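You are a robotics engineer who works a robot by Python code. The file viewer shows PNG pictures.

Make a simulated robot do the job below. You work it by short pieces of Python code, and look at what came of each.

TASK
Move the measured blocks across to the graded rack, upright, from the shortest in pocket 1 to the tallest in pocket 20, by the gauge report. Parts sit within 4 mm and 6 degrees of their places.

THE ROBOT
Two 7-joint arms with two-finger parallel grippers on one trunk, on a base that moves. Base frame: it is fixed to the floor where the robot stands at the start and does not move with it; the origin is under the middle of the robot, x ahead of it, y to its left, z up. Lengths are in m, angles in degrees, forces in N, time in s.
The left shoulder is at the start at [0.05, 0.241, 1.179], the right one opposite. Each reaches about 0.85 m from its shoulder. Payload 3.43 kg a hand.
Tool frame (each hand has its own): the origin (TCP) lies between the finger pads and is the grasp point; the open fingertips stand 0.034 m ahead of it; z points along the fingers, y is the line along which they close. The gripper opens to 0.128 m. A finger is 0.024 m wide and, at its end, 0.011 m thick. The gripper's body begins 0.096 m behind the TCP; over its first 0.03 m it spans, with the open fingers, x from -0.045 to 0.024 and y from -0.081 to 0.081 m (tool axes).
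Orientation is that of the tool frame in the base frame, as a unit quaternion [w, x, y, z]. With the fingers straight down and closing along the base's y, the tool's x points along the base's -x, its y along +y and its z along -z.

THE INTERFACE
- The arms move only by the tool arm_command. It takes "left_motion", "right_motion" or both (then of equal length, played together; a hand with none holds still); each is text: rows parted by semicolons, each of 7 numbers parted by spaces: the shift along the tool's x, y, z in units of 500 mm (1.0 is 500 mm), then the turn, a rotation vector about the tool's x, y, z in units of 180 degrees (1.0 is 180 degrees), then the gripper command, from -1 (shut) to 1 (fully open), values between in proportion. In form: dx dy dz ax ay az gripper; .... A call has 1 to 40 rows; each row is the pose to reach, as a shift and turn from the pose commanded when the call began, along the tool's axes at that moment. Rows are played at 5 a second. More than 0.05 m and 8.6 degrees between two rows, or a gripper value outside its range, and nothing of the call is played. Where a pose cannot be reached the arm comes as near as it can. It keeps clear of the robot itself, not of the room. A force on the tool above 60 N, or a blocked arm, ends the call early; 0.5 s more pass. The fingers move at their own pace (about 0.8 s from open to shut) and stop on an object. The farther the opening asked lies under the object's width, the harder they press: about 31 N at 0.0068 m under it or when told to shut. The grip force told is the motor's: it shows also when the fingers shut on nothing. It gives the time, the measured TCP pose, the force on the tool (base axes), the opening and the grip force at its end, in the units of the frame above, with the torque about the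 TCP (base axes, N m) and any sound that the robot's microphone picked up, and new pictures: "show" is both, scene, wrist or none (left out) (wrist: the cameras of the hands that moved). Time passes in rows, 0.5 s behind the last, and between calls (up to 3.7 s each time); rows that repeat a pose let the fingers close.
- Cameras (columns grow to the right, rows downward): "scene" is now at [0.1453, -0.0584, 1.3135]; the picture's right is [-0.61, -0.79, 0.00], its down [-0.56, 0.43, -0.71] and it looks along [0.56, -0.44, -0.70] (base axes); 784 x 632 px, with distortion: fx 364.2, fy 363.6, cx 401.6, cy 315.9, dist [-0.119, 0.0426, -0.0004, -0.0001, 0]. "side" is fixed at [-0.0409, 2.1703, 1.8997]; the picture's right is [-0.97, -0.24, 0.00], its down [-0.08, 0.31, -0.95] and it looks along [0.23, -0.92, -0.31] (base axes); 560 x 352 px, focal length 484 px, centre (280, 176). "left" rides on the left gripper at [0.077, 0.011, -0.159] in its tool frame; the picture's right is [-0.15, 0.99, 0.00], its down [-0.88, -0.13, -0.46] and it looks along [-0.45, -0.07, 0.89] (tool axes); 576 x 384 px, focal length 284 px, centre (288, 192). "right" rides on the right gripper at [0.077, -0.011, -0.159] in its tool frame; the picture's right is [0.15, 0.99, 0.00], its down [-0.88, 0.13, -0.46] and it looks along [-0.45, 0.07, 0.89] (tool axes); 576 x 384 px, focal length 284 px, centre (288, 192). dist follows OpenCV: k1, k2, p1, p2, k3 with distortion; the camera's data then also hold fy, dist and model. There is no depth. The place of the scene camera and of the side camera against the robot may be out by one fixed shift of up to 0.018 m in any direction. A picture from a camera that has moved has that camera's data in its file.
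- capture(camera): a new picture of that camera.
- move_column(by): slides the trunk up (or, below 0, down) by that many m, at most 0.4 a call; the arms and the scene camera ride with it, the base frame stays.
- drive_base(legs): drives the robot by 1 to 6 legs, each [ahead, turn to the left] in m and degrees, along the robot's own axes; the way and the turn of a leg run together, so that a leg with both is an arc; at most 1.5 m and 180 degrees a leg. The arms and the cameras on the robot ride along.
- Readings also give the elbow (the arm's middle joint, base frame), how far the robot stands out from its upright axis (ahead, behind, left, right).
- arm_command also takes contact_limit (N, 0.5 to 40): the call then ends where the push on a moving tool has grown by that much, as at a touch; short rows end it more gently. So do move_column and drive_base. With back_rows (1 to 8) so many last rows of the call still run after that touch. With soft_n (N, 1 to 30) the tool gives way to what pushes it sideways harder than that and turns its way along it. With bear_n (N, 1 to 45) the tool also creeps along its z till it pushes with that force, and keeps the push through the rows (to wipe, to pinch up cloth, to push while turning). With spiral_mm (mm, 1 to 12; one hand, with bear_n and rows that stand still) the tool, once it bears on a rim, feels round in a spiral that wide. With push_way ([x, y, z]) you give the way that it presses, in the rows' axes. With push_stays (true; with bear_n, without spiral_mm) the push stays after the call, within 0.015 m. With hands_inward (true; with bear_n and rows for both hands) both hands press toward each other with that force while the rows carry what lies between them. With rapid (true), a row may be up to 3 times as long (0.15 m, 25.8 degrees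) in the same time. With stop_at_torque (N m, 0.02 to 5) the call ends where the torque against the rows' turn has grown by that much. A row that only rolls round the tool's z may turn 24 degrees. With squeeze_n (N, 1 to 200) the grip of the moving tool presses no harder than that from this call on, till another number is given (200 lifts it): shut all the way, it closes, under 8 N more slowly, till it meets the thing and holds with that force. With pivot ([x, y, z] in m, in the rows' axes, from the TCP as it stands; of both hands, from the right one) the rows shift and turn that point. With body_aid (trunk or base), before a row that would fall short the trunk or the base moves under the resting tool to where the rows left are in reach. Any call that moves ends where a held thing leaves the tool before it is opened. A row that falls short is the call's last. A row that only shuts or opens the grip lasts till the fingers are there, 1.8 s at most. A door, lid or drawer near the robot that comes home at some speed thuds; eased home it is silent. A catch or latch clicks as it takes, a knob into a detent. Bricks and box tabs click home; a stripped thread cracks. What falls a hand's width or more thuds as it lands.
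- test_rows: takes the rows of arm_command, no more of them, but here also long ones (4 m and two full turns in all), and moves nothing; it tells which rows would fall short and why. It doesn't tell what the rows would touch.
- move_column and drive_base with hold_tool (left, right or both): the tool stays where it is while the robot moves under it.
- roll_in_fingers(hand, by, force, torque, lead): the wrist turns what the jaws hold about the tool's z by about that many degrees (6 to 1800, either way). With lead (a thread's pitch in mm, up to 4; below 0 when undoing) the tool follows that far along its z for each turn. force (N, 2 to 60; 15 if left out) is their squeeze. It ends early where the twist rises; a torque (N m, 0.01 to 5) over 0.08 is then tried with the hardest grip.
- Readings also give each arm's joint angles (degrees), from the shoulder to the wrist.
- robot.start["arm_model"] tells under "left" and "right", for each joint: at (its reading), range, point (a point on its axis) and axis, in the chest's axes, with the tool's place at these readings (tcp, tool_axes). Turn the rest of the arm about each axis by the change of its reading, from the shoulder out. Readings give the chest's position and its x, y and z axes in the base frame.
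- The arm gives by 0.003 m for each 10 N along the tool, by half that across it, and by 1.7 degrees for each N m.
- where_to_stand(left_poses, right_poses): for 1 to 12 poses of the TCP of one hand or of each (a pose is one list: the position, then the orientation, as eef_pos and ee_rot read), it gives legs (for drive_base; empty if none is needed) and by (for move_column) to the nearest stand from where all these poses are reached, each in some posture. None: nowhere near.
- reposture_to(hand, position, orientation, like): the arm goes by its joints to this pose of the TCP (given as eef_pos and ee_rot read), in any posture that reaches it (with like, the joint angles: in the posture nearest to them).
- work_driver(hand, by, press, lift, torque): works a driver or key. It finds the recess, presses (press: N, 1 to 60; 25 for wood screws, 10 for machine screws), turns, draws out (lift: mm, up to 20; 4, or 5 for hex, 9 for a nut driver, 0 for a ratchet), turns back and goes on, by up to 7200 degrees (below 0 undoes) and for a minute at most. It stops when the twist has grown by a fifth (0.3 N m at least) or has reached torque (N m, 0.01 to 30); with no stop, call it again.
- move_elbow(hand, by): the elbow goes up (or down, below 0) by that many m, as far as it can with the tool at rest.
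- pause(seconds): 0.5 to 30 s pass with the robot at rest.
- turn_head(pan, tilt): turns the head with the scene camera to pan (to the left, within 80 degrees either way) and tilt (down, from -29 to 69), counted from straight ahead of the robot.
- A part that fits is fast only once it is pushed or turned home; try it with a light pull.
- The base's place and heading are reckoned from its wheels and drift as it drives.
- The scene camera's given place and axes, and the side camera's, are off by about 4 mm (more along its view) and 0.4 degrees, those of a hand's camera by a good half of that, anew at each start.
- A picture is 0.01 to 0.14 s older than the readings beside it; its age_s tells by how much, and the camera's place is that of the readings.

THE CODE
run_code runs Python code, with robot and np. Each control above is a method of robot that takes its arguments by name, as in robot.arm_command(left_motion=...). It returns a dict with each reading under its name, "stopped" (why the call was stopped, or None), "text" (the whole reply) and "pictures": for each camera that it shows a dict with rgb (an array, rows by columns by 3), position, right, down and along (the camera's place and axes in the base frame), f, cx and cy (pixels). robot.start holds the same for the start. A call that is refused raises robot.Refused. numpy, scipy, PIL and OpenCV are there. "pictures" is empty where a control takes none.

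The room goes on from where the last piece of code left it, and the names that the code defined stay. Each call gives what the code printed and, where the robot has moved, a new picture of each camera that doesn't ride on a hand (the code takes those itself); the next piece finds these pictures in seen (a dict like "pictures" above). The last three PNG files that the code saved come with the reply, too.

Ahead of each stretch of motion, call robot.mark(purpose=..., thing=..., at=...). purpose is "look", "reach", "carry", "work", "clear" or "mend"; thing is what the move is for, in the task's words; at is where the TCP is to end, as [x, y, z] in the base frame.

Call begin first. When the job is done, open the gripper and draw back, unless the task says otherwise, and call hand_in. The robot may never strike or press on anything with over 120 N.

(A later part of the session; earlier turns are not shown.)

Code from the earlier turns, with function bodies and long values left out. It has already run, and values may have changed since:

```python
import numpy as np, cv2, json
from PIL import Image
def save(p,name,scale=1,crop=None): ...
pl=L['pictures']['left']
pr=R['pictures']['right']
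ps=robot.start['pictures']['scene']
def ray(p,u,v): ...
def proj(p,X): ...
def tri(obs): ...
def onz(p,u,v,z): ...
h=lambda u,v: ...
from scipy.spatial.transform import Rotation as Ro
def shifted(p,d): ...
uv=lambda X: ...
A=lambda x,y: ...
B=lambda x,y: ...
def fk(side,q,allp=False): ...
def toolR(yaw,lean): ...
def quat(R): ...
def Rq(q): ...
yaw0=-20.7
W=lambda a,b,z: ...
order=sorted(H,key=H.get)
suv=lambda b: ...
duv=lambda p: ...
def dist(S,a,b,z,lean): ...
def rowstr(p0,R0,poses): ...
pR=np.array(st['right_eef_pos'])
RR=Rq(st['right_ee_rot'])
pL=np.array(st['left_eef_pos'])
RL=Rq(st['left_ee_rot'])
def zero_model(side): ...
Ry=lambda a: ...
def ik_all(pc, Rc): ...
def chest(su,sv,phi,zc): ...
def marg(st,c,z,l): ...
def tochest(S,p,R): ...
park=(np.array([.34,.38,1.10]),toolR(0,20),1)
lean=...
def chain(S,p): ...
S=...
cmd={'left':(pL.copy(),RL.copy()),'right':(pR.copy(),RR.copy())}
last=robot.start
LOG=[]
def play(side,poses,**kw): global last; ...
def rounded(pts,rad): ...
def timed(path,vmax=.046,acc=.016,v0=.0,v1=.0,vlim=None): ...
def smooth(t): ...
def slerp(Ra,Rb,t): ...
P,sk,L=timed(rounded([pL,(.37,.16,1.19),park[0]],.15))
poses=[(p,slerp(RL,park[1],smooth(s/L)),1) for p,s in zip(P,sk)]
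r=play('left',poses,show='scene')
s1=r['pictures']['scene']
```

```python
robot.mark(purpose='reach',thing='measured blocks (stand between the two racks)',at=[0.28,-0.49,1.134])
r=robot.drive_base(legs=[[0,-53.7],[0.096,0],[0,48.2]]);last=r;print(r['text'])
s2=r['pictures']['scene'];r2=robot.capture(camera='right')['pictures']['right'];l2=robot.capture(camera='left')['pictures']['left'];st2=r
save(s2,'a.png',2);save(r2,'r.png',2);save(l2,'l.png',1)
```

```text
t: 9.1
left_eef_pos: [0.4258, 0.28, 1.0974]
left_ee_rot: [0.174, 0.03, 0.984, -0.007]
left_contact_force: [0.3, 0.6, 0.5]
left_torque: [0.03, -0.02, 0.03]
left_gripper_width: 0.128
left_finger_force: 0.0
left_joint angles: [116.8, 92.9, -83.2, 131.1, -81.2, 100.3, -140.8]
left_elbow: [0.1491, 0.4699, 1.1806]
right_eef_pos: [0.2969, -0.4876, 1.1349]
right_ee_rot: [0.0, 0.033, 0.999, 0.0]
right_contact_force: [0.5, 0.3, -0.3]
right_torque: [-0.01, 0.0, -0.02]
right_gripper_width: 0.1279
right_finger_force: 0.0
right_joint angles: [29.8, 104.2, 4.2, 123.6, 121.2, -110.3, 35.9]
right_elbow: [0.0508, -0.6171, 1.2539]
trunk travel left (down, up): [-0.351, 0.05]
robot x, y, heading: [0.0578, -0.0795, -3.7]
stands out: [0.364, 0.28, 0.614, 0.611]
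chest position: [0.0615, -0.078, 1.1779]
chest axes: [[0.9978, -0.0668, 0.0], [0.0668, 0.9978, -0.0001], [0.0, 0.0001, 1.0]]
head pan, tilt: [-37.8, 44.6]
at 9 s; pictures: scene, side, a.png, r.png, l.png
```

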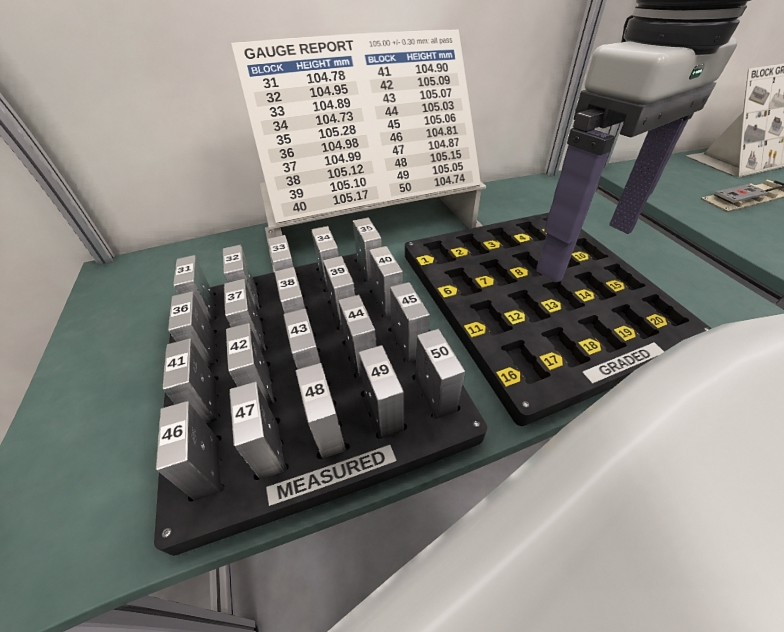

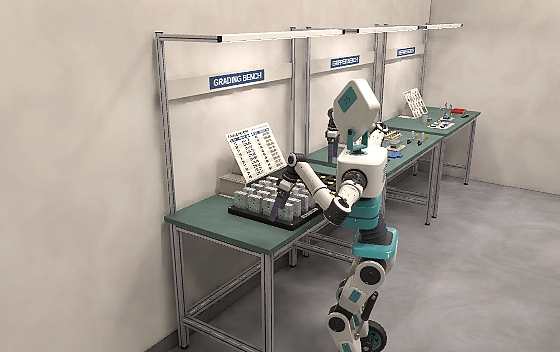

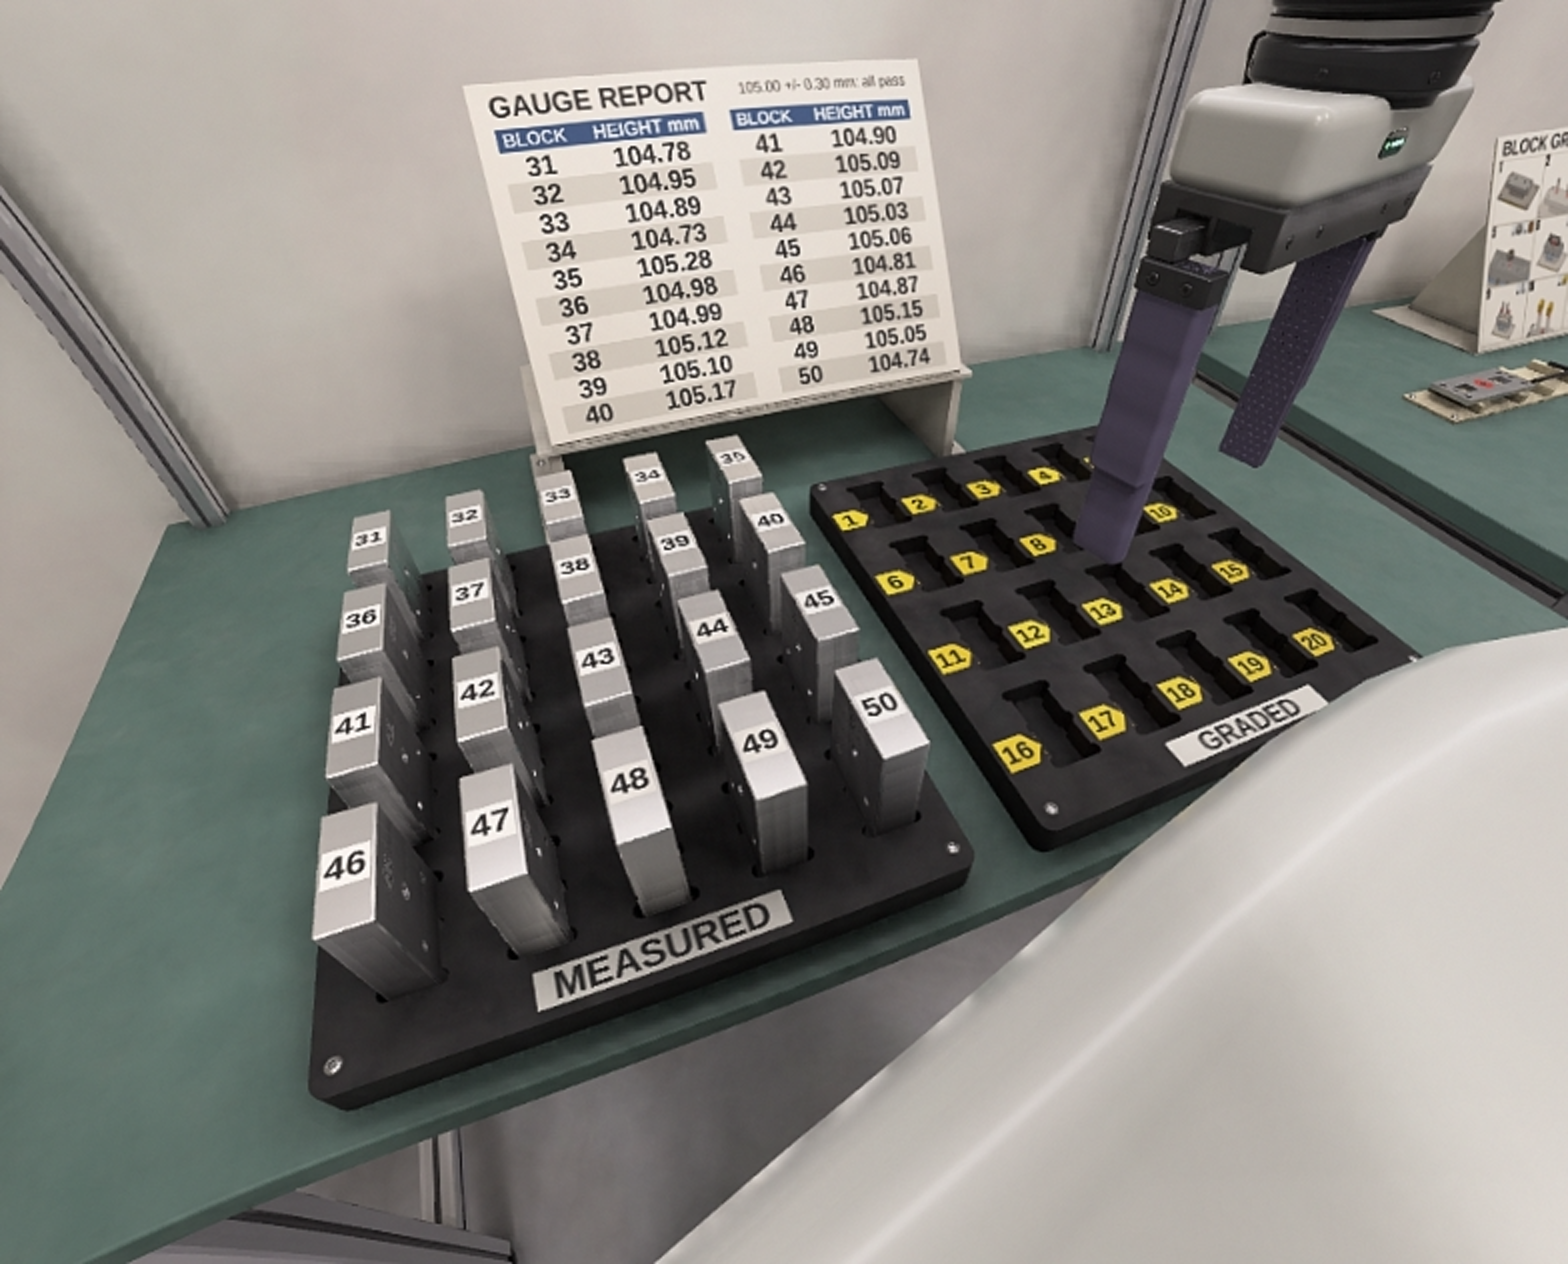

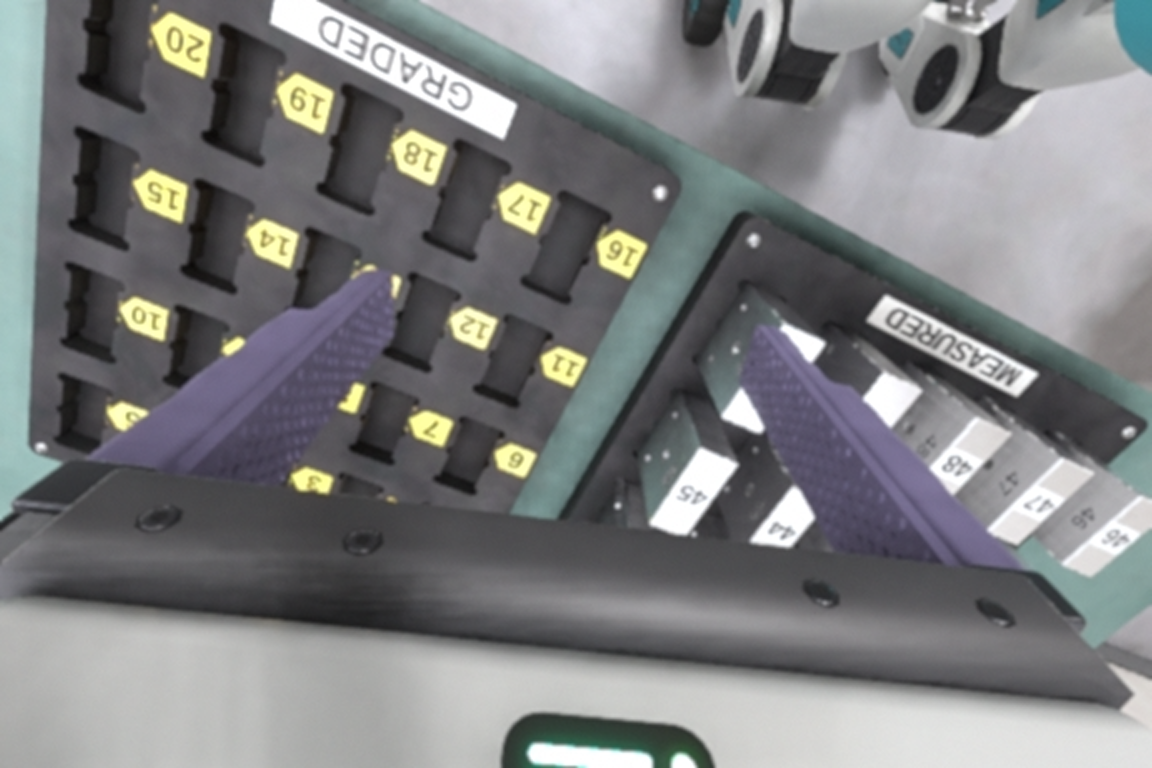

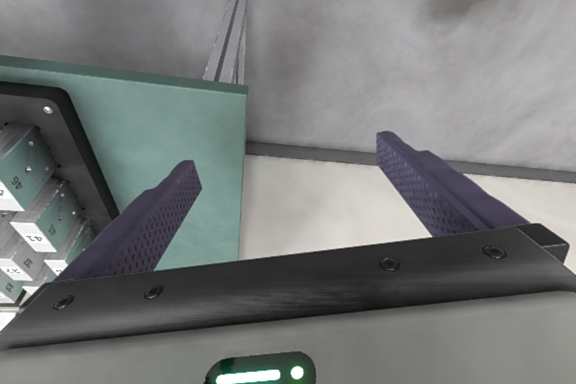

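```python
def grab(cam,n=6):
    ps_=[robot.capture(camera=cam)['pictures'][cam] for _ in range(n)]
    p=dict(ps_[-1]);p['rgb']=np.mean([x['rgb'] for x in ps_],0).round().astype(np.uint8);return p
s2=grab('scene');r2=grab('right');l2=grab('left',3)
def screw(p,u0,v0,rad=4):
    g=p['rgb'].astype(float).mean(2);c=np.array([u0,v0],float)
    for _ in range(4):
        x0,y0=np.round(c).astype(int);ys,xs=np.mgrid[y0-rad-1:y0+rad+2,x0-rad-1:x0+rad+2]
        if ys.min()<0 or xs.min()<0 or ys.max()>=g.shape[0] or xs.max()>=g.shape[1]: return None
        w=g[ys,xs];m=np.hypot(xs-c[0],ys-c[1])<=rad;bg=np.percentile(w[m],30);w=np.clip(w-bg-12,0,60)*m
        if w.sum()==0: return None
        c=np.array([(w*xs).sum(),(w*ys).sum()])/w.sum()
    return c
def tags(p):
    im=cv2.resize(p['rgb'],None,fx=4,fy=4,interpolation=cv2.INTER_CUBIC).astype(float)
    y=(im[...,0]+im[...,1])/2-im[...,2];thr=np.percentile(y[y>35],80)*.5 if (y>35).sum()>50 else 999
    m=(y>thr).astype(np.uint8);m=cv2.morphologyEx(m,cv2.MORPH_OPEN,np.ones((3,3)));m=cv2.morphologyEx(m,cv2.MORPH_CLOSE,np.ones((3,3)))
    out=[]
    for c in cv2.findContours(m,cv2.RETR_EXTERNAL,cv2.CHAIN_APPROX_NONE)[0]:
        if cv2.contourArea(c)>16*40: out.append((c[:,0,:]+.5)/4-.5)
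    return out
def tagc(p,z):
    res=[]
    for c in tags(p):
        X=np.array([onz(p,*q,z) for q in c[::3]])[:,:2]
        M=cv2.moments(cv2.convexHull((X*1000).astype(np.float32)));cc=np.array([M['m10'],M['m01']])/M['m00']/1000
        res.append((cc,M['m00'],proj(p,[*cc,z])[0]))
    return res
for n,p in [('s2',shifted(s2,np.array([-.0088,.004,-.0046]))),('r2',r2),('pr',pr),('pl',pl)]:
    print(n);print(np.array([[*uv(np.array([*c,0]))[:2]*1000,a] for c,a,_ in tagc(p,.896)]).round(1).tolist())
for n,p,q in [('s2',shifted(s2,np.array([-.0088,.004,-.0046])),[(333,1065),(952,848),(1051,808),(822,487)]),('r2',r2,[(1128,432),(754,240),(659,191),(40,447)])]:
    print(n,[uv(onz(p,*screw(p,*h(*x)),.896)) for x in q])
```

```text
s2
[[50.9, -80.1, 769.7], [51.4, -155.1, 768.9], [52.0, -230.3, 770.9], [52.5, -305.4, 765.6], [148.8, -79.9, 778.7], [53.1, -380.8, 762.6], [149.4, -154.9, 778.4], [150.1, -230.1, 778.1], [150.8, -305.4, 782.5], [247.0, -79.6, 791.5], [151.3, -380.8, 771.0], [247.5, -154.6, 788.9], [248.5, -230.2, 800.6], [345.4, -79.7, 813.1], [249.8, -381.2, 786.9], [346.2, -154.6, 817.8], [346.7, -230.2, 827.5], [347.7, -305.5, 811.8]]
r2
[[340.2, -230.0, 800.5], [245.2, -80.8, 844.2], [245.3, -154.6, 901.3], [339.9, -382.3, 532.7], [246.5, -219.2, 338.8], [148.4, -80.5, 844.3], [240.3, -314.3, 148.9], [148.5, -154.6, 776.6], [245.3, -376.5, 856.6], [51.5, -80.6, 849.4], [148.6, -302.6, 821.6], [51.7, -154.3, 818.3], [148.6, -376.2, 849.8], [51.7, -228.6, 805.5], [51.7, -302.4, 816.3], [52.1, -376.4, 835.8]]
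pr
[[241.4, -80.6, 933.9], [336.9, -308.8, 548.5], [244.2, -142.6, 181.8], [338.0, -367.4, 281.8], [144.8, -80.2, 883.4], [241.5, -303.4, 837.2], [241.7, -371.0, 491.9], [144.5, -228.6, 859.7], [47.6, -80.0, 809.9], [144.4, -302.7, 853.8], [47.7, -154.2, 784.5], [144.4, -374.7, 711.5], [47.5, -228.5, 825.7], [47.5, -302.2, 856.0], [47.5, -376.6, 828.3]]
pl
[[341.0, -154.3, 880.3], [341.9, -228.5, 827.7], [242.4, -79.8, 920.4], [243.1, -154.5, 884.3], [245.6, -218.6, 240.2], [145.6, -80.2, 871.5], [145.9, -154.7, 879.0], [47.9, -80.2, 816.8], [47.6, -152.4, 659.5]]
s2 [array([-0.001 ,  0.3654,  0.896 ]), array([ 0.0021, -0.0008,  0.896 ]), array([ 0.0029, -0.0756,  0.896 ]), array([ 0.4125, -0.0767,  0.896 ])]
r2 [array([0.0037, 0.3631, 0.896 ]), array([ 0.0038, -0.0015,  0.896 ]), array([ 0.0042, -0.0756,  0.896 ]), array([ 0.4023, -0.442 ,  0.896 ])]
at 9 s; pictures: none, as the robot has not moved
```

```python
def rect(p,fn,a0,a1,b0,b1,z,res=.0002,gam=None):
    aa=np.arange(a1,a0,-res);bb=np.arange(b1,b0,-res)
    o=fn(0,0,z);du=fn(1,0,z)-o;dv=fn(0,1,z)-o
    X=o+aa[:,None,None]*du+bb[None,:,None]*dv
    q=proj(p,X.reshape(-1,3)).reshape(len(aa),len(bb),2).astype(np.float32)
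    im=cv2.remap(p['rgb'],q[...,0],q[...,1],cv2.INTER_CUBIC)
    if gam: im=np.clip(im.astype(float)*gam,0,255).astype(np.uint8)
    return im
Image.fromarray(rect(r2,W,-.02,.22,-.34,-.05,.896,gam=2.2)).save('a.png')
Image.fromarray(rect(shifted(s2,np.array([-.0088,.004,-.0046])),W,-.02,.22,-.34,-.05,.896,gam=3.5)).save('b.png')
```

```text
at 9 s; pictures: a.png, b.png
```

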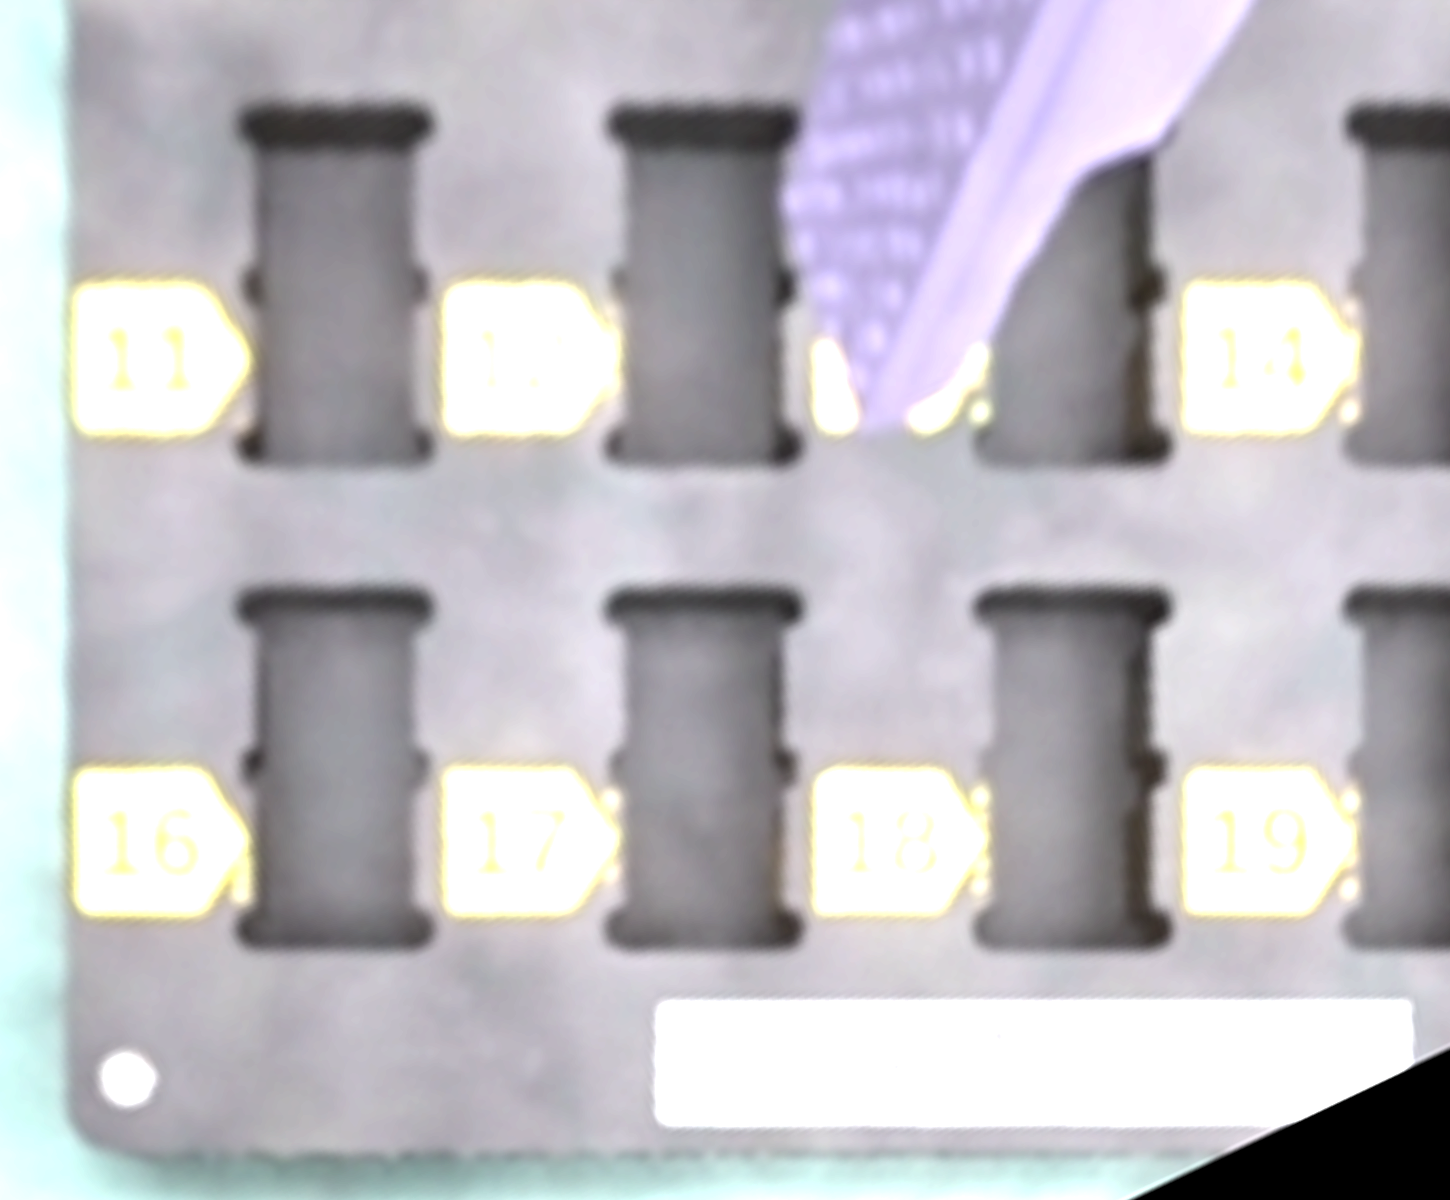

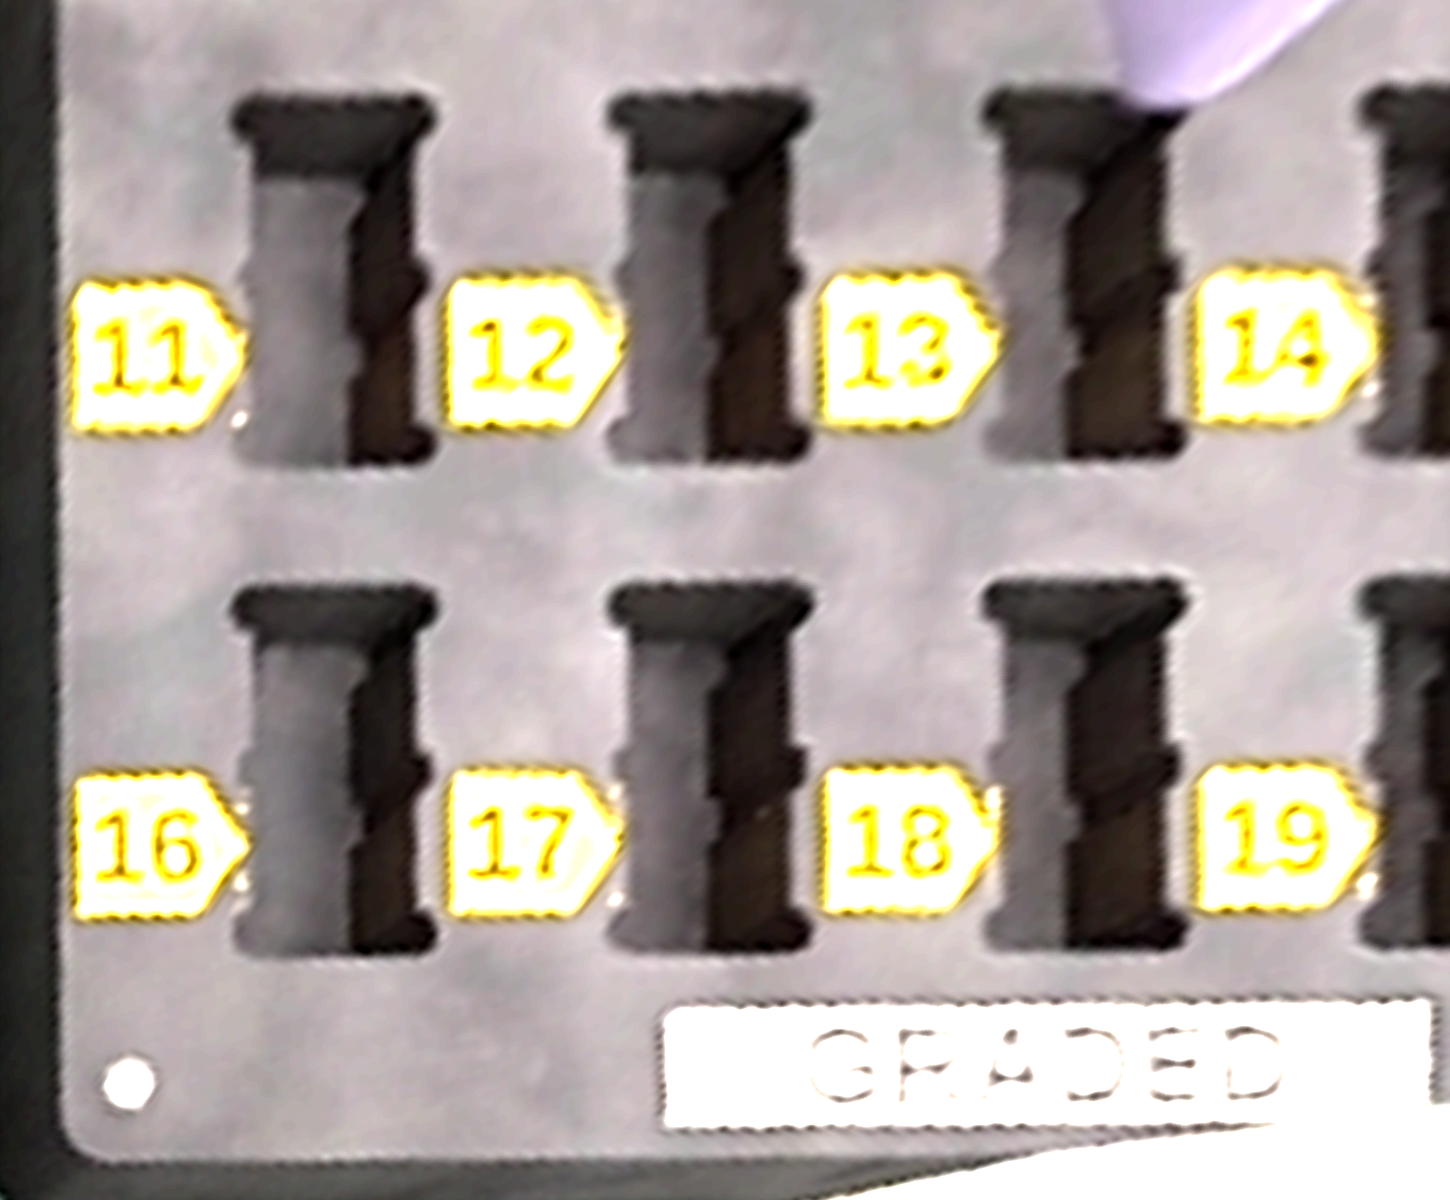

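```python
from scipy.ndimage import map_coordinates, gaussian_filter1d
PAR={ # name:(value,prior sigma)
 'G':(np.array([*W(.0664,-.117,0)[:2],np.radians(yaw0)]),np.array([.02,.02,.05])),
 'M':(np.array([*W(.066,.324,0)[:2],np.radians(yaw0)]),np.array([.02,.02,.05])),
 'z':(np.array([.896,.979]),np.array([.02,.02])),
 'pitch':(np.array([.097,.0745]),np.array([.01,.01])),
 'tag':(np.array([-.0149,.0364,.0005]),np.array([.003,.003,.0005])),
 'scr':(np.array([-.0622,.336,.0414,-.325,.001]),np.array([.01,.01,.01,.01,.001])),
 'blk':(np.array([.070,.029]),np.array([.005,.005])),
 'poc':(np.array([.072,.032]),np.array([.005,.005])),
 'right':(np.zeros(6),np.r_[[.0025]*3,[.005]*3]),'left':(np.zeros(6),np.r_[[.0025]*3,[.005]*3]),
 'scene':(np.zeros(6),np.r_[[.012]*3,[.008]*3]),
 'odo':(np.zeros(3),np.array([.01,.01,.02])),
}
for b in range(31,51): PAR[f'b{b}']=(np.zeros(3),np.array([.0007,.0007,.006]))
X={k:v_[0].copy() for k,v_ in PAR.items()}
X['scene'][:3]=np.array([ps['right'],ps['down'],ps['along']])@np.array([-.0088,.0037,-.0046])
VIEWS={}
def addview(name,cam,p,pre=False,src=None,dst=None,held=None):
    VIEWS[name]=dict(cam=cam,p=p,pre=pre,src=set(range(31,51)) if src is None else set(src),dst=set(dst or []),held=held,obs=None)
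    PAR['v'+name]=(np.zeros(6),np.r_[[.0003]*3,[.0008]*3]);X['v'+name]=np.zeros(6)
def camfix(p,cam,X=X,name=None,pre=False):
    Rc=np.array([p['right'],p['down'],p['along']]).T;U_,_,Vt=np.linalg.svd(Rc);Rc=U_@Vt
    d=X[cam]+(X['v'+name] if name else 0);pos=p['position']+Rc@d[:3];Rc=Rc@Ro.from_rotvec(d[3:]).as_matrix()
    if pre:
        Rz=Ro.from_rotvec([0,0,X['odo'][2]]).as_matrix();pos=Rz@pos+[*X['odo'][:2],0];Rc=Rz@Rc
    q=dict(p);q.update(position=pos,right=Rc[:,0],down=Rc[:,1],along=Rc[:,2]);return q
def vcam(n,X=X): V=VIEWS[n];return camfix(V['p'],V['cam'],X,n,V['pre'])
def rk(r,a,b,z,X=X):
    x,y,t=X[r];c,s=np.cos(t),np.sin(t);a,b,z=np.broadcast_arrays(a,b,z)
    return np.stack([x+a*c-b*s,y+a*s+b*c,z+0.],-1)
def cell(i,X=X): i=np.asarray(i);return X['pitch'][0]*(3-i//5),-X['pitch'][1]*(i%5)   # i=0..19
def model(F,X=X):
    # F rows: kind,idx,s,t ; kind 0 tag,1 screwG,2 screwM,3 pocket rim G,4 block top, 5 pocket rim M
    out=np.zeros((len(F),3));k=F[:,0].astype(int);i=F[:,1].astype(int);s=F[:,2];t=F[:,3];a,b=cell(i,X)
    m=k==0;out[m]=rk('G',a[m]+X['tag'][0],b[m]+X['tag'][1],X['z'][0]+X['tag'][2],X)
    for kk,r in ((1,'G'),(2,'M')):
        m=k==kk;out[m]=rk(r,X['scr'][i[m]//2],X['scr'][2+i[m]%2],X['z'][0]+X['scr'][4],X)
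    for kk,r in ((3,'G'),(5,'M')):
        m=k==kk;out[m]=rk(r,a[m]+s[m]*X['poc'][0]/2,b[m]+t[m]*X['poc'][1]/2,X['z'][0],X)
    m=k==4
    if m.any():
        D=np.array([X[f'b{j}'] for j in range(31,51)])[i[m]];la=s[m]*X['blk'][0]/2;lb=t[m]*X['blk'][1]/2
        out[m]=rk('M',a[m]+D[:,0]+la-D[:,2]*lb,b[m]+D[:,1]+lb+D[:,2]*la,X['z'][1],X)
    return out
def occluded(c,P,boxes):
    # boxes: (centre xyz of top, yaw)
    o=c['position'];occ=np.zeros(len(P),bool)
    for ct,t in boxes:
        Rz=Ro.from_rotvec([0,0,t]).as_matrix();oo=Rz.T@(o-ct);dd=(P-o)@Rz
        lo=np.array([-.038,-.0175,-.105]);hi=np.array([.038,.0175,.001])
        t1=(lo-oo)/dd;t2=(hi-oo)/dd;tn=np.minimum(t1,t2).max(1);tf=np.maximum(t1,t2).min(1)
        occ|=(tn<tf)&(tn<.975)&(tf>0)
    return occ
def vmask(V):
    im=cv2.GaussianBlur(V['p']['rgb'],(0,0),1.2).astype(float);Hh,Ww=im.shape[:2]
    m=((im[...,2]-im[...,1])/(im.sum(2)/3+10)>.2).astype(np.uint8);m=cv2.morphologyEx(m,cv2.MORPH_OPEN,np.ones((3,3)))
    if V['cam']=='right': cv2.fillPoly(m,[np.array([[0,236],[30,226],[576,286],[576,384],[0,384]])],1)
    if V['cam']=='left': cv2.fillPoly(m,[np.array([[576,236],[546,220],[0,286],[0,384],[576,384]])],1)
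    if V['cam']=='scene': cv2.fillPoly(m,[np.array([[325,632],[650,362],[700,328],[784,310],[784,632]])],1)
    m[:2]=1;m[-2:]=1;m[:,:2]=1;m[:,-2:]=1
    return cv2.dilate(m,np.ones((9,9)))>0
def edge(g,q,n,rng,sign,minc=3):
    ts=np.arange(-rng-2,rng+2.01,.25);tg=np.array([-n[1],n[0]])
    pr_=np.mean([map_coordinates(g,[q[1]+ts*n[1]+k*tg[1],q[0]+ts*n[0]+k*tg[0]],order=1,mode='nearest') for k in (-1.5,-.5,.5,1.5)],0)
    d=gaussian_filter1d(pr_,2.5,order=1)*4;d=d*sign if sign else abs(d)
    j=8+d[8:-8].argmax()
    if j<=8 or j>=len(ts)-9 or d[j]<minc: return None
    den=d[j-1]-2*d[j]+d[j+1];return q+n*(ts[j]+.25*.5*(d[j-1]-d[j+1])/den)
def observe(n,rng=3,edges=True):
    V=VIEWS[n];c=vcam(n);p=V['p'];g=p['rgb'].astype(float).mean(2);mask=vmask(V);Hh,Ww=g.shape
    boxes=[(rk('M',*cell(b-31),X['z'][1]),X['M'][2]) for b in V['src']]+[(rk('G',*cell(k-1),X['z'][1]),X['G'][2]) for k in V['dst']]
    if V['held'] is not None: boxes.append((V['held'],X['G'][2]))
    def vis(P):
        q=proj(c,P);fr=(P-c['position'])@c['along']>.03;ok=fr&(q[:,0]>3)&(q[:,0]<Ww-4)&(q[:,1]>3)&(q[:,1]<Hh-4)
        qi=np.clip(q,0,[Ww-1,Hh-1]).astype(int);return ok&~mask[qi[:,1],qi[:,0]]&~occluded(c,P,boxes)
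    F=[];Q=[];N=[];Wt=[]
    def addp(f,q,w):
        for nn in ((1,0),(0,1)): F.append(f);Q.append(q);N.append(nn);Wt.append(w)
    Ft=np.array([[0,i,0,0] for i in range(20)],float);T=model(Ft)
    for cc,ar,q in tagc(c,T[0,2]):
        d=np.linalg.norm(T[:,:2]-cc,axis=1);i=d.argmin()
        box=np.array([T[i]+rk('G',a,b,0)-rk('G',0,0,0) for a,b in ((.014,.015),(-.014,.015),(.014,-.01),(-.014,-.01),(0,-.018))])
        if d[i]<.012 and 700<ar<950 and vis(box).all(): addp(Ft[i],q,1/.35)
    Fs=np.array([[k,i,0,0] for k in (1,2) for i in range(4)],float);S=model(Fs)
    for f,P,ok in zip(Fs,S,vis(S)):
        if ok:
            rad=max(2.5,.0062*c['f']/np.linalg.norm(P-c['position']));q=screw(p,*proj(c,P)[0],int(round(rad)))
            if q is not None: addp(f,q,1/.4)
    if edges:
        E=[]
        for i in range(20):
            if i+1 not in V['dst']:
                E+=[(3,i,s,t,s,0) for s in (-1,1) for t in (-.5,0,.5)]+[(3,i,s,t,0,t) for t in (-1,1) for s in ((.3,.45,.6) if t==1 else (-.6,-.35,.35,.6))]
            if i+31 in V['src']:
                E+=[(4,i,s,t,s,0) for s in (-1,1) for t in (-.5,0,.5)]+[(4,i,s,t,0,t) for t in (-1,1) for s in (-.8,-.55,.55,.8)]
            else:
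                E+=[(5,i,s,t,s,0) for s in (-1,1) for t in (-.5,0,.5)]+[(5,i,s,t,0,t) for t in (-1,1) for s in (-.6,-.35,.35,.6)]
        E=np.array(E,float);P=model(E[:,:4]);ok=vis(P);q0=proj(c,P)
        E2=E[:,:4].copy();E2[:,2]+=.05*abs(E[:,5]);E2[:,3]+=.05*abs(E[:,4]);tq=proj(c,model(E2))-q0
        E3=E[:,:4].copy();E3[:,2:]+=.05*E[:,4:];oq=proj(c,model(E3))-q0
        for e,q,t,o,k in zip(E,q0,tq,oq,ok):
            if not k: continue
            nn=np.array([-t[1],t[0]]);nn/=np.linalg.norm(nn);nn*=np.sign(nn@o)
            z=edge(g,q,nn,rng,-1 if e[0]==4 else 1,8 if e[0]==4 else 2.5)
            if z is not None: F.append(e[:4]);Q.append(z);N.append(nn);Wt.append(1/.6)
    V['obs']=(np.array(F,float),np.array(Q),np.array(N,float),np.array(Wt)) if F else None
def vres(n,X=X):
    F,Q,N,Wt=VIEWS[n]['obs'];return ((proj(vcam(n,X),model(F,X))-Q)*N).sum(1)*Wt
def solve(views=None,free=None,it=4):
    views=[n for n in (views or VIEWS) if VIEWS[n]['obs'] is not None]
    keys=free or [k for k in PAR if not k.startswith('v') or k[1:] in views]
    idx=[(k,j) for k in keys for j in range(len(X[k]))];sg=np.array([PAR[k][1][j] for k,j in idx])
    for _ in range(it):
        Hs=np.eye(len(idx));gr=np.array([(X[k][j]-PAR[k][0][j]) for k,j in idx])/sg
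        for n in views:
            r0=vres(n);w=1/(1+(r0/1.5)**2);J=np.zeros((len(r0),len(idx)));F=VIEWS[n]['obs'][0];bs=set(F[F[:,0]==4,1].astype(int)+31)
            for m,(k,j) in enumerate(idx):
                if (k[0]=='v' and k[1:]!=n) or (k in('left','right','scene') and k!=VIEWS[n]['cam']) or (k[0]=='b' and k!='blk' and int(k[1:]) not in bs): continue
                X[k][j]+=1e-6;J[:,m]=(vres(n)-r0)/1e-6*sg[m];X[k][j]-=1e-6
            Hs+=J.T@(J*w[:,None]);gr+=J.T@(w*r0)
        dx=-np.linalg.solve(Hs,gr)*sg
        for (k,j),d in zip(idx,dx): X[k][j]+=d
    sd=np.sqrt(np.diag(np.linalg.inv(Hs)))*sg;SD={}
    for (k,j),d in zip(idx,sd): SD.setdefault(k,[]).append(d)
    return SD
def report(SD):
    for k in SD:
        if k[0]!='v' and (k[0]!='b' or k=='blk'): print(k,np.round(X[k]*1000,2),'+-',np.round(np.array(SD[k])*1000,2))
    print({n:(len(V['obs'][0]),round(float(np.median(abs(vres(n)/V['obs'][3]))),2)) for n,V in VIEWS.items() if V['obs'] is not None})
def overlay(n,fn,sc=3,crop=None):
    V=VIEWS[n];c=vcam(n);im=cv2.resize(V['p']['rgb'],None,fx=sc,fy=sc,interpolation=cv2.INTER_CUBIC);im=(255*(im/255)**.7).astype(np.uint8)
    F,Q,N,Wt=V['obs'];q=proj(c,model(F))
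    for a,b in zip(q,Q):
        cv2.circle(im,tuple(((a+.5)*sc-.5).round().astype(int).tolist()),2,(255,0,0),-1);cv2.circle(im,tuple(((b+.5)*sc-.5).round().astype(int).tolist()),1,(0,255,0),-1)
    if crop: im=im[crop[1]*sc:crop[3]*sc,crop[0]*sc:crop[2]*sc]
    Image.fromarray(im).save(fn)
addview('s1','scene',s1,True);addview('pr','right',pr,True);addview('pl','left',pl,True)
addview('s2','scene',s2);addview('r2','right',r2);addview('l2','left',l2)
X['odo'][:]=[.003,-.001,0]
for n in VIEWS: observe(n,edges=False)
solve()
for rng in (3,2,2):
    for n in VIEWS: observe(n,rng)
    SD=solve()
report(SD);print(np.round([X[f'b{b}']*1000 for b in range(31,51)],1).T)
overlay('s2','a.png',3,(140,200,720,570));overlay('r2','b.png',3)
```

```text
G [ 319.86 -492.83 -354.03] +- [1.71 1.86 2.1 ]
M [ 473.7   -75.4  -353.37] +- [1.67 1.88 2.11]
z [888.88 973.6 ] +- [1.9  1.82]
pitch [98.11 75.02] +- [0.22 0.17]
tag [-14.87  36.71   0.35] +- [0.16 0.16 0.2 ]
scr [ -63.36  339.62   41.89 -327.93    1.25] +- [0.25 1.12 0.23 0.74 0.32]
blk [72.41 30.13] +- [0.21 0.11]
poc [74.17 32.28] +- [0.2  0.13]
right [-0.92  0.2   0.98  0.7   5.07 -5.48] +- [1.8  1.8  1.61 1.44 1.21 1.9 ]
left [0.78 1.02 1.57 0.29 5.12 0.71] +- [1.81 1.73 1.72 1.57 1.67 1.92]
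scene [ 2.42 10.71 -1.54 -6.12 -4.16  0.73] +- [1.76 1.75 1.77 0.85 1.65 1.57]
odo [ 0.66 -1.01  2.19] +- [0.5  0.47 0.82]
{'s1': (528, 0.09), 'pr': (179, 0.09), 'pl': (171, 0.13), 's2': (549, 0.1), 'r2': (246, 0.11), 'l2': (31, 0.18)}
[[-0.3 -0.2 -0.4 -0.3  0.2 -0.2 -0.1  0.  -0.  -0.   0.   0.1  0.1  0.2 -0.1  0.1  0.2  0.5  0.4  0. ]
 [-0.1 -0.1  0.   0.1 -0.1 -0.1 -0.  -0.1 -0.1 -0.  -0.  -0.1 -0.  -0.1  0.1 -0.   0.   0.   0.   0.3]
 [-0.4 -0.   1.7  0.9  0.5  0.5  0.6  0.1 -0.3  0.4 -0.1  0.  -0.3  0.1 -0.9  1.2  1.2  0.9  1.  -0.2]]
at 9 s; pictures: a.png, b.png
```

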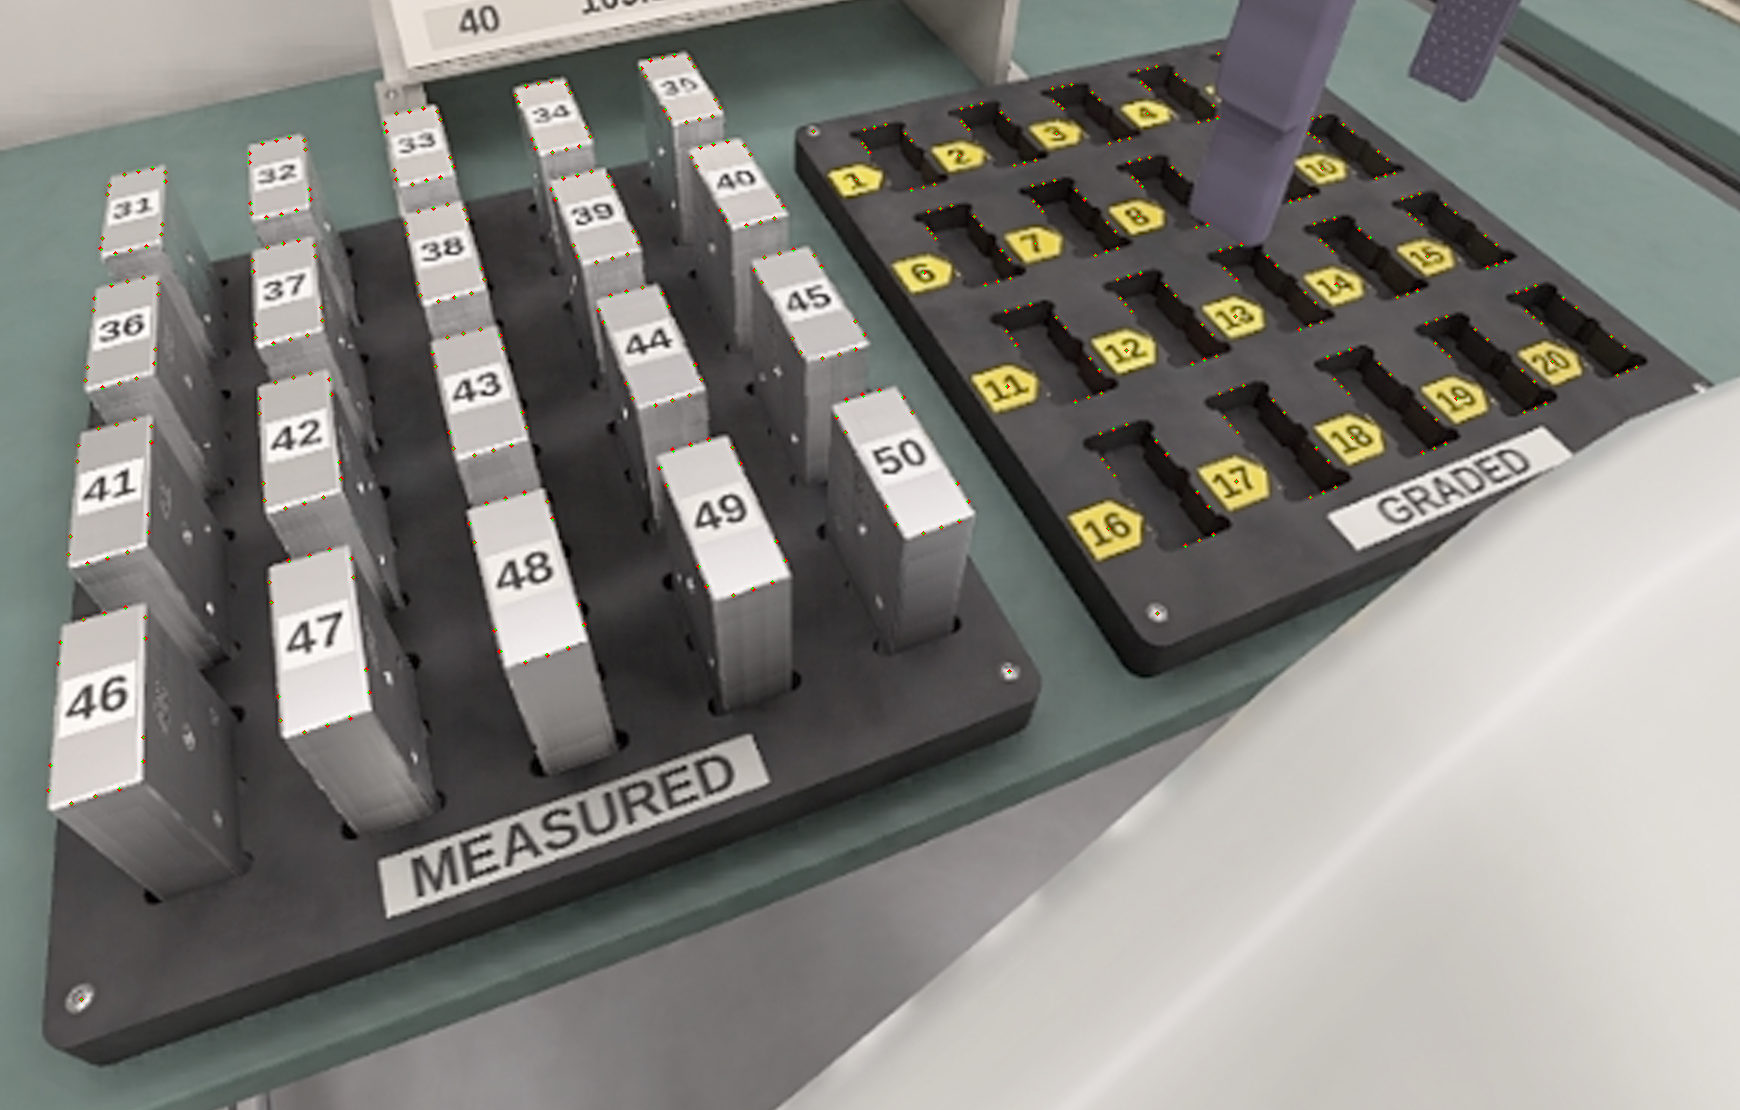

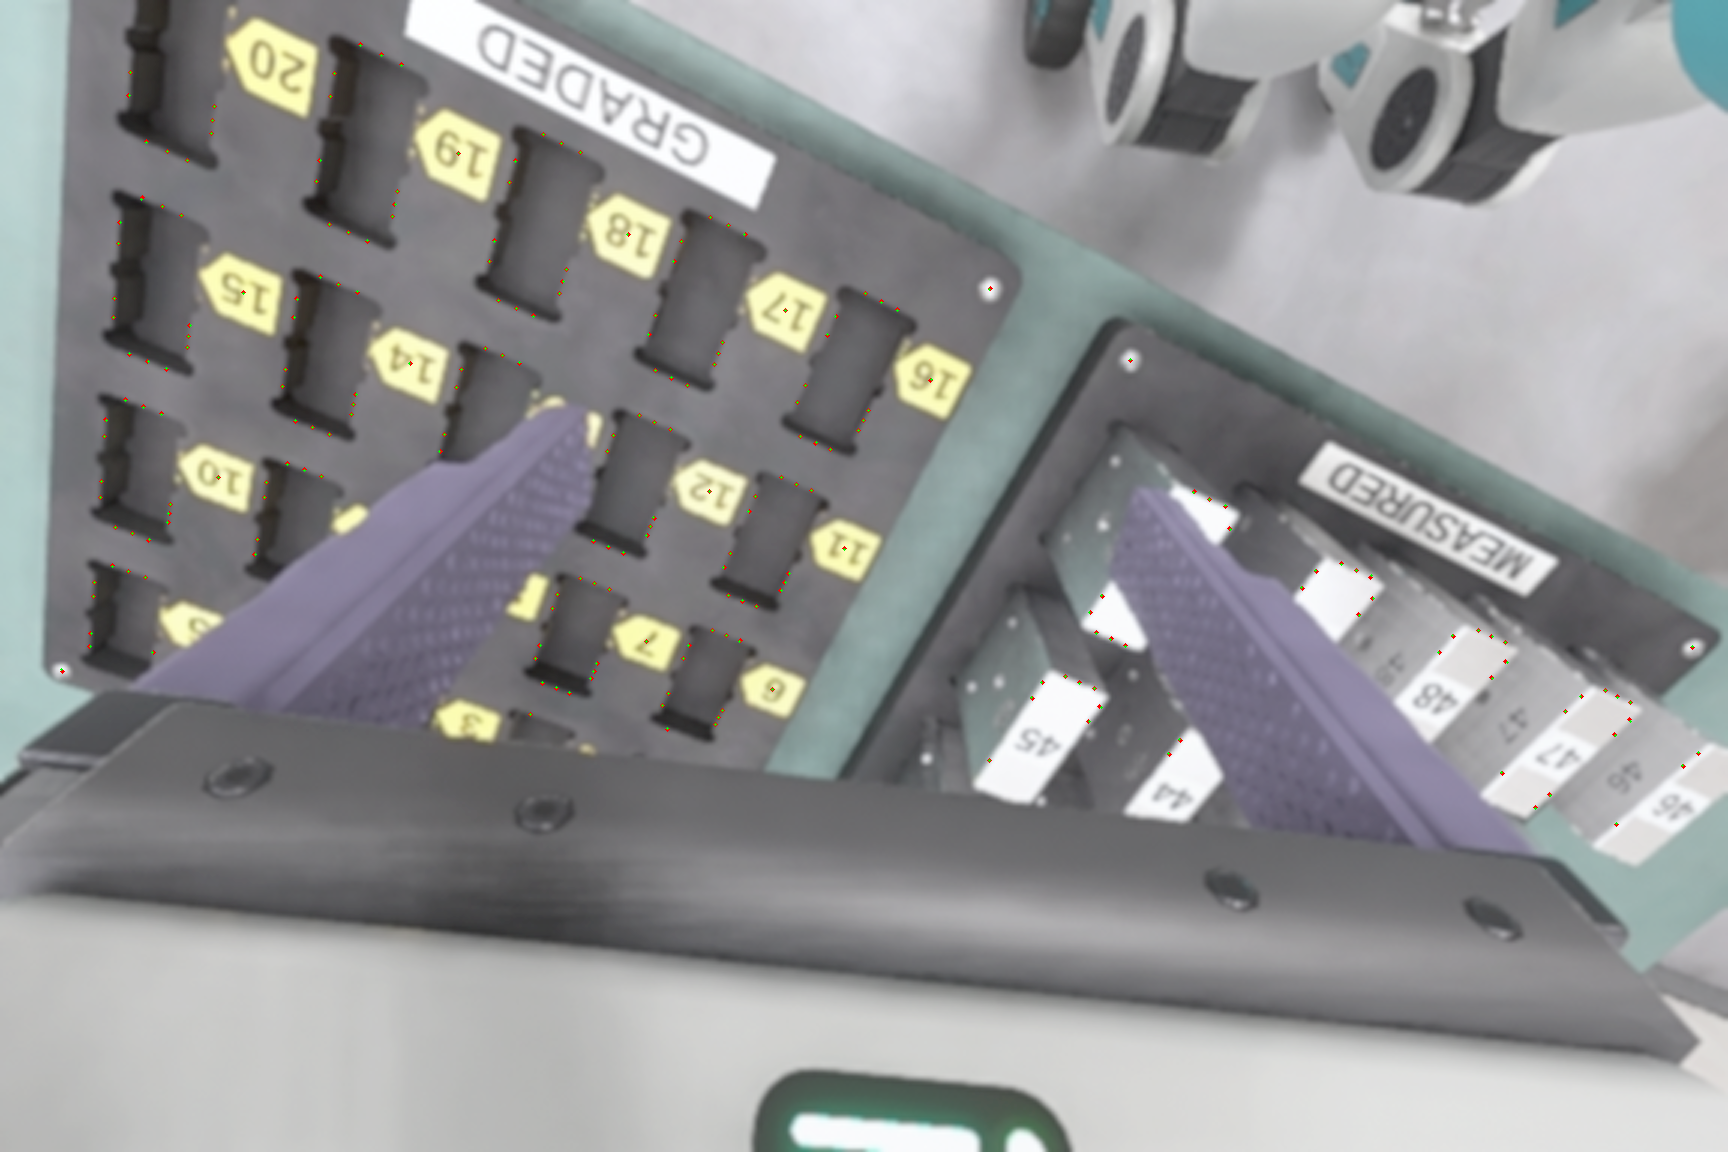

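```python
def yawr(r): return np.degrees(X[r][2])
def src(b,z=None): return rk('M',*cell(b-31),z if z is not None else X['z'][1]-.02)
def dst(k,z=None): return rk('G',*cell(k-1),z if z is not None else X['z'][1]-.02)
gcmd=lambda w:w/.064-1
def meas(r=None,side='right'): r=r or last;return np.array(r[side+'_eef_pos']),Rq(r[side+'_ee_rot'])
cmd['right']=meas(st2);cmd['left']=meas(st2,'left')
print(st2['right_ee_rot'])
ch=np.array(st2['chest position']);Rb=np.array(st2['chest axes']);print(Rb)
hd=np.radians(st2['robot x, y, heading'][2]);sh=ch+Ro.from_rotvec([0,0,hd]).as_matrix()@[.05,-.241,0];print('shoulder',uv(sh))
p0,R0=cmd['right']
for l in (25,30,35):
    R=toolR(yawr('M'),l)
    P=[(src(34,1.03),R,0),(src(34),R,0),(src(34,1.07),R,0),(dst(1,1.07),R,0),(dst(1),R,0),(dst(1,1.03),R,0)]
    R=toolR(yawr('M'),7);P+=[(src(50,1.03),R,0),(src(50),R,0),(src(50,1.0),R,0),(dst(11,1.0),R,0),(dst(2,1.0),R,0),(dst(2),R,0),(dst(2,1.03),R,0)]
    R=toolR(yawr('M'),35);P+=[(src(31,1.03),R,0),(src(31),R,0),(src(31,1.07),R,0)]
    print(l,robot.test_rows(right_motion=rowstr(p0,R0,P))['text'][:300])
```

```text
[0.0, 0.033, 0.999, 0.0]
[[ 0.9978 -0.0668  0.    ]
 [ 0.0668  0.9978 -0.0001]
 [ 0.      0.0001  1.    ]]
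shoulder [-0.2027 -0.0346  1.1779]
25 right hand would fall short: row 14, 15, 16 (row 14: joint 1, 2 at its end (1 is at the shoulder); short by 0.206 m and 11.0 degrees; another posture of the arm reaches the last pose; with body_aid the robot looks for a place from which the rows are in reach)
30 right hand would fall short: row 14, 15, 16 (row 14: joint 1, 2 at its end (1 is at the shoulder); short by 0.206 m and 11.0 degrees; another posture of the arm reaches the last pose; with body_aid the robot looks for a place from which the rows are in reach)
35 right hand would fall short: row 14, 15, 16 (row 14: joint 1, 2 at its end (1 is at the shoulder); short by 0.206 m and 11.0 degrees; another posture of the arm reaches the last pose; with body_aid the robot looks for a place from which the rows are in reach)
at 9 s; pictures: scene, side
```

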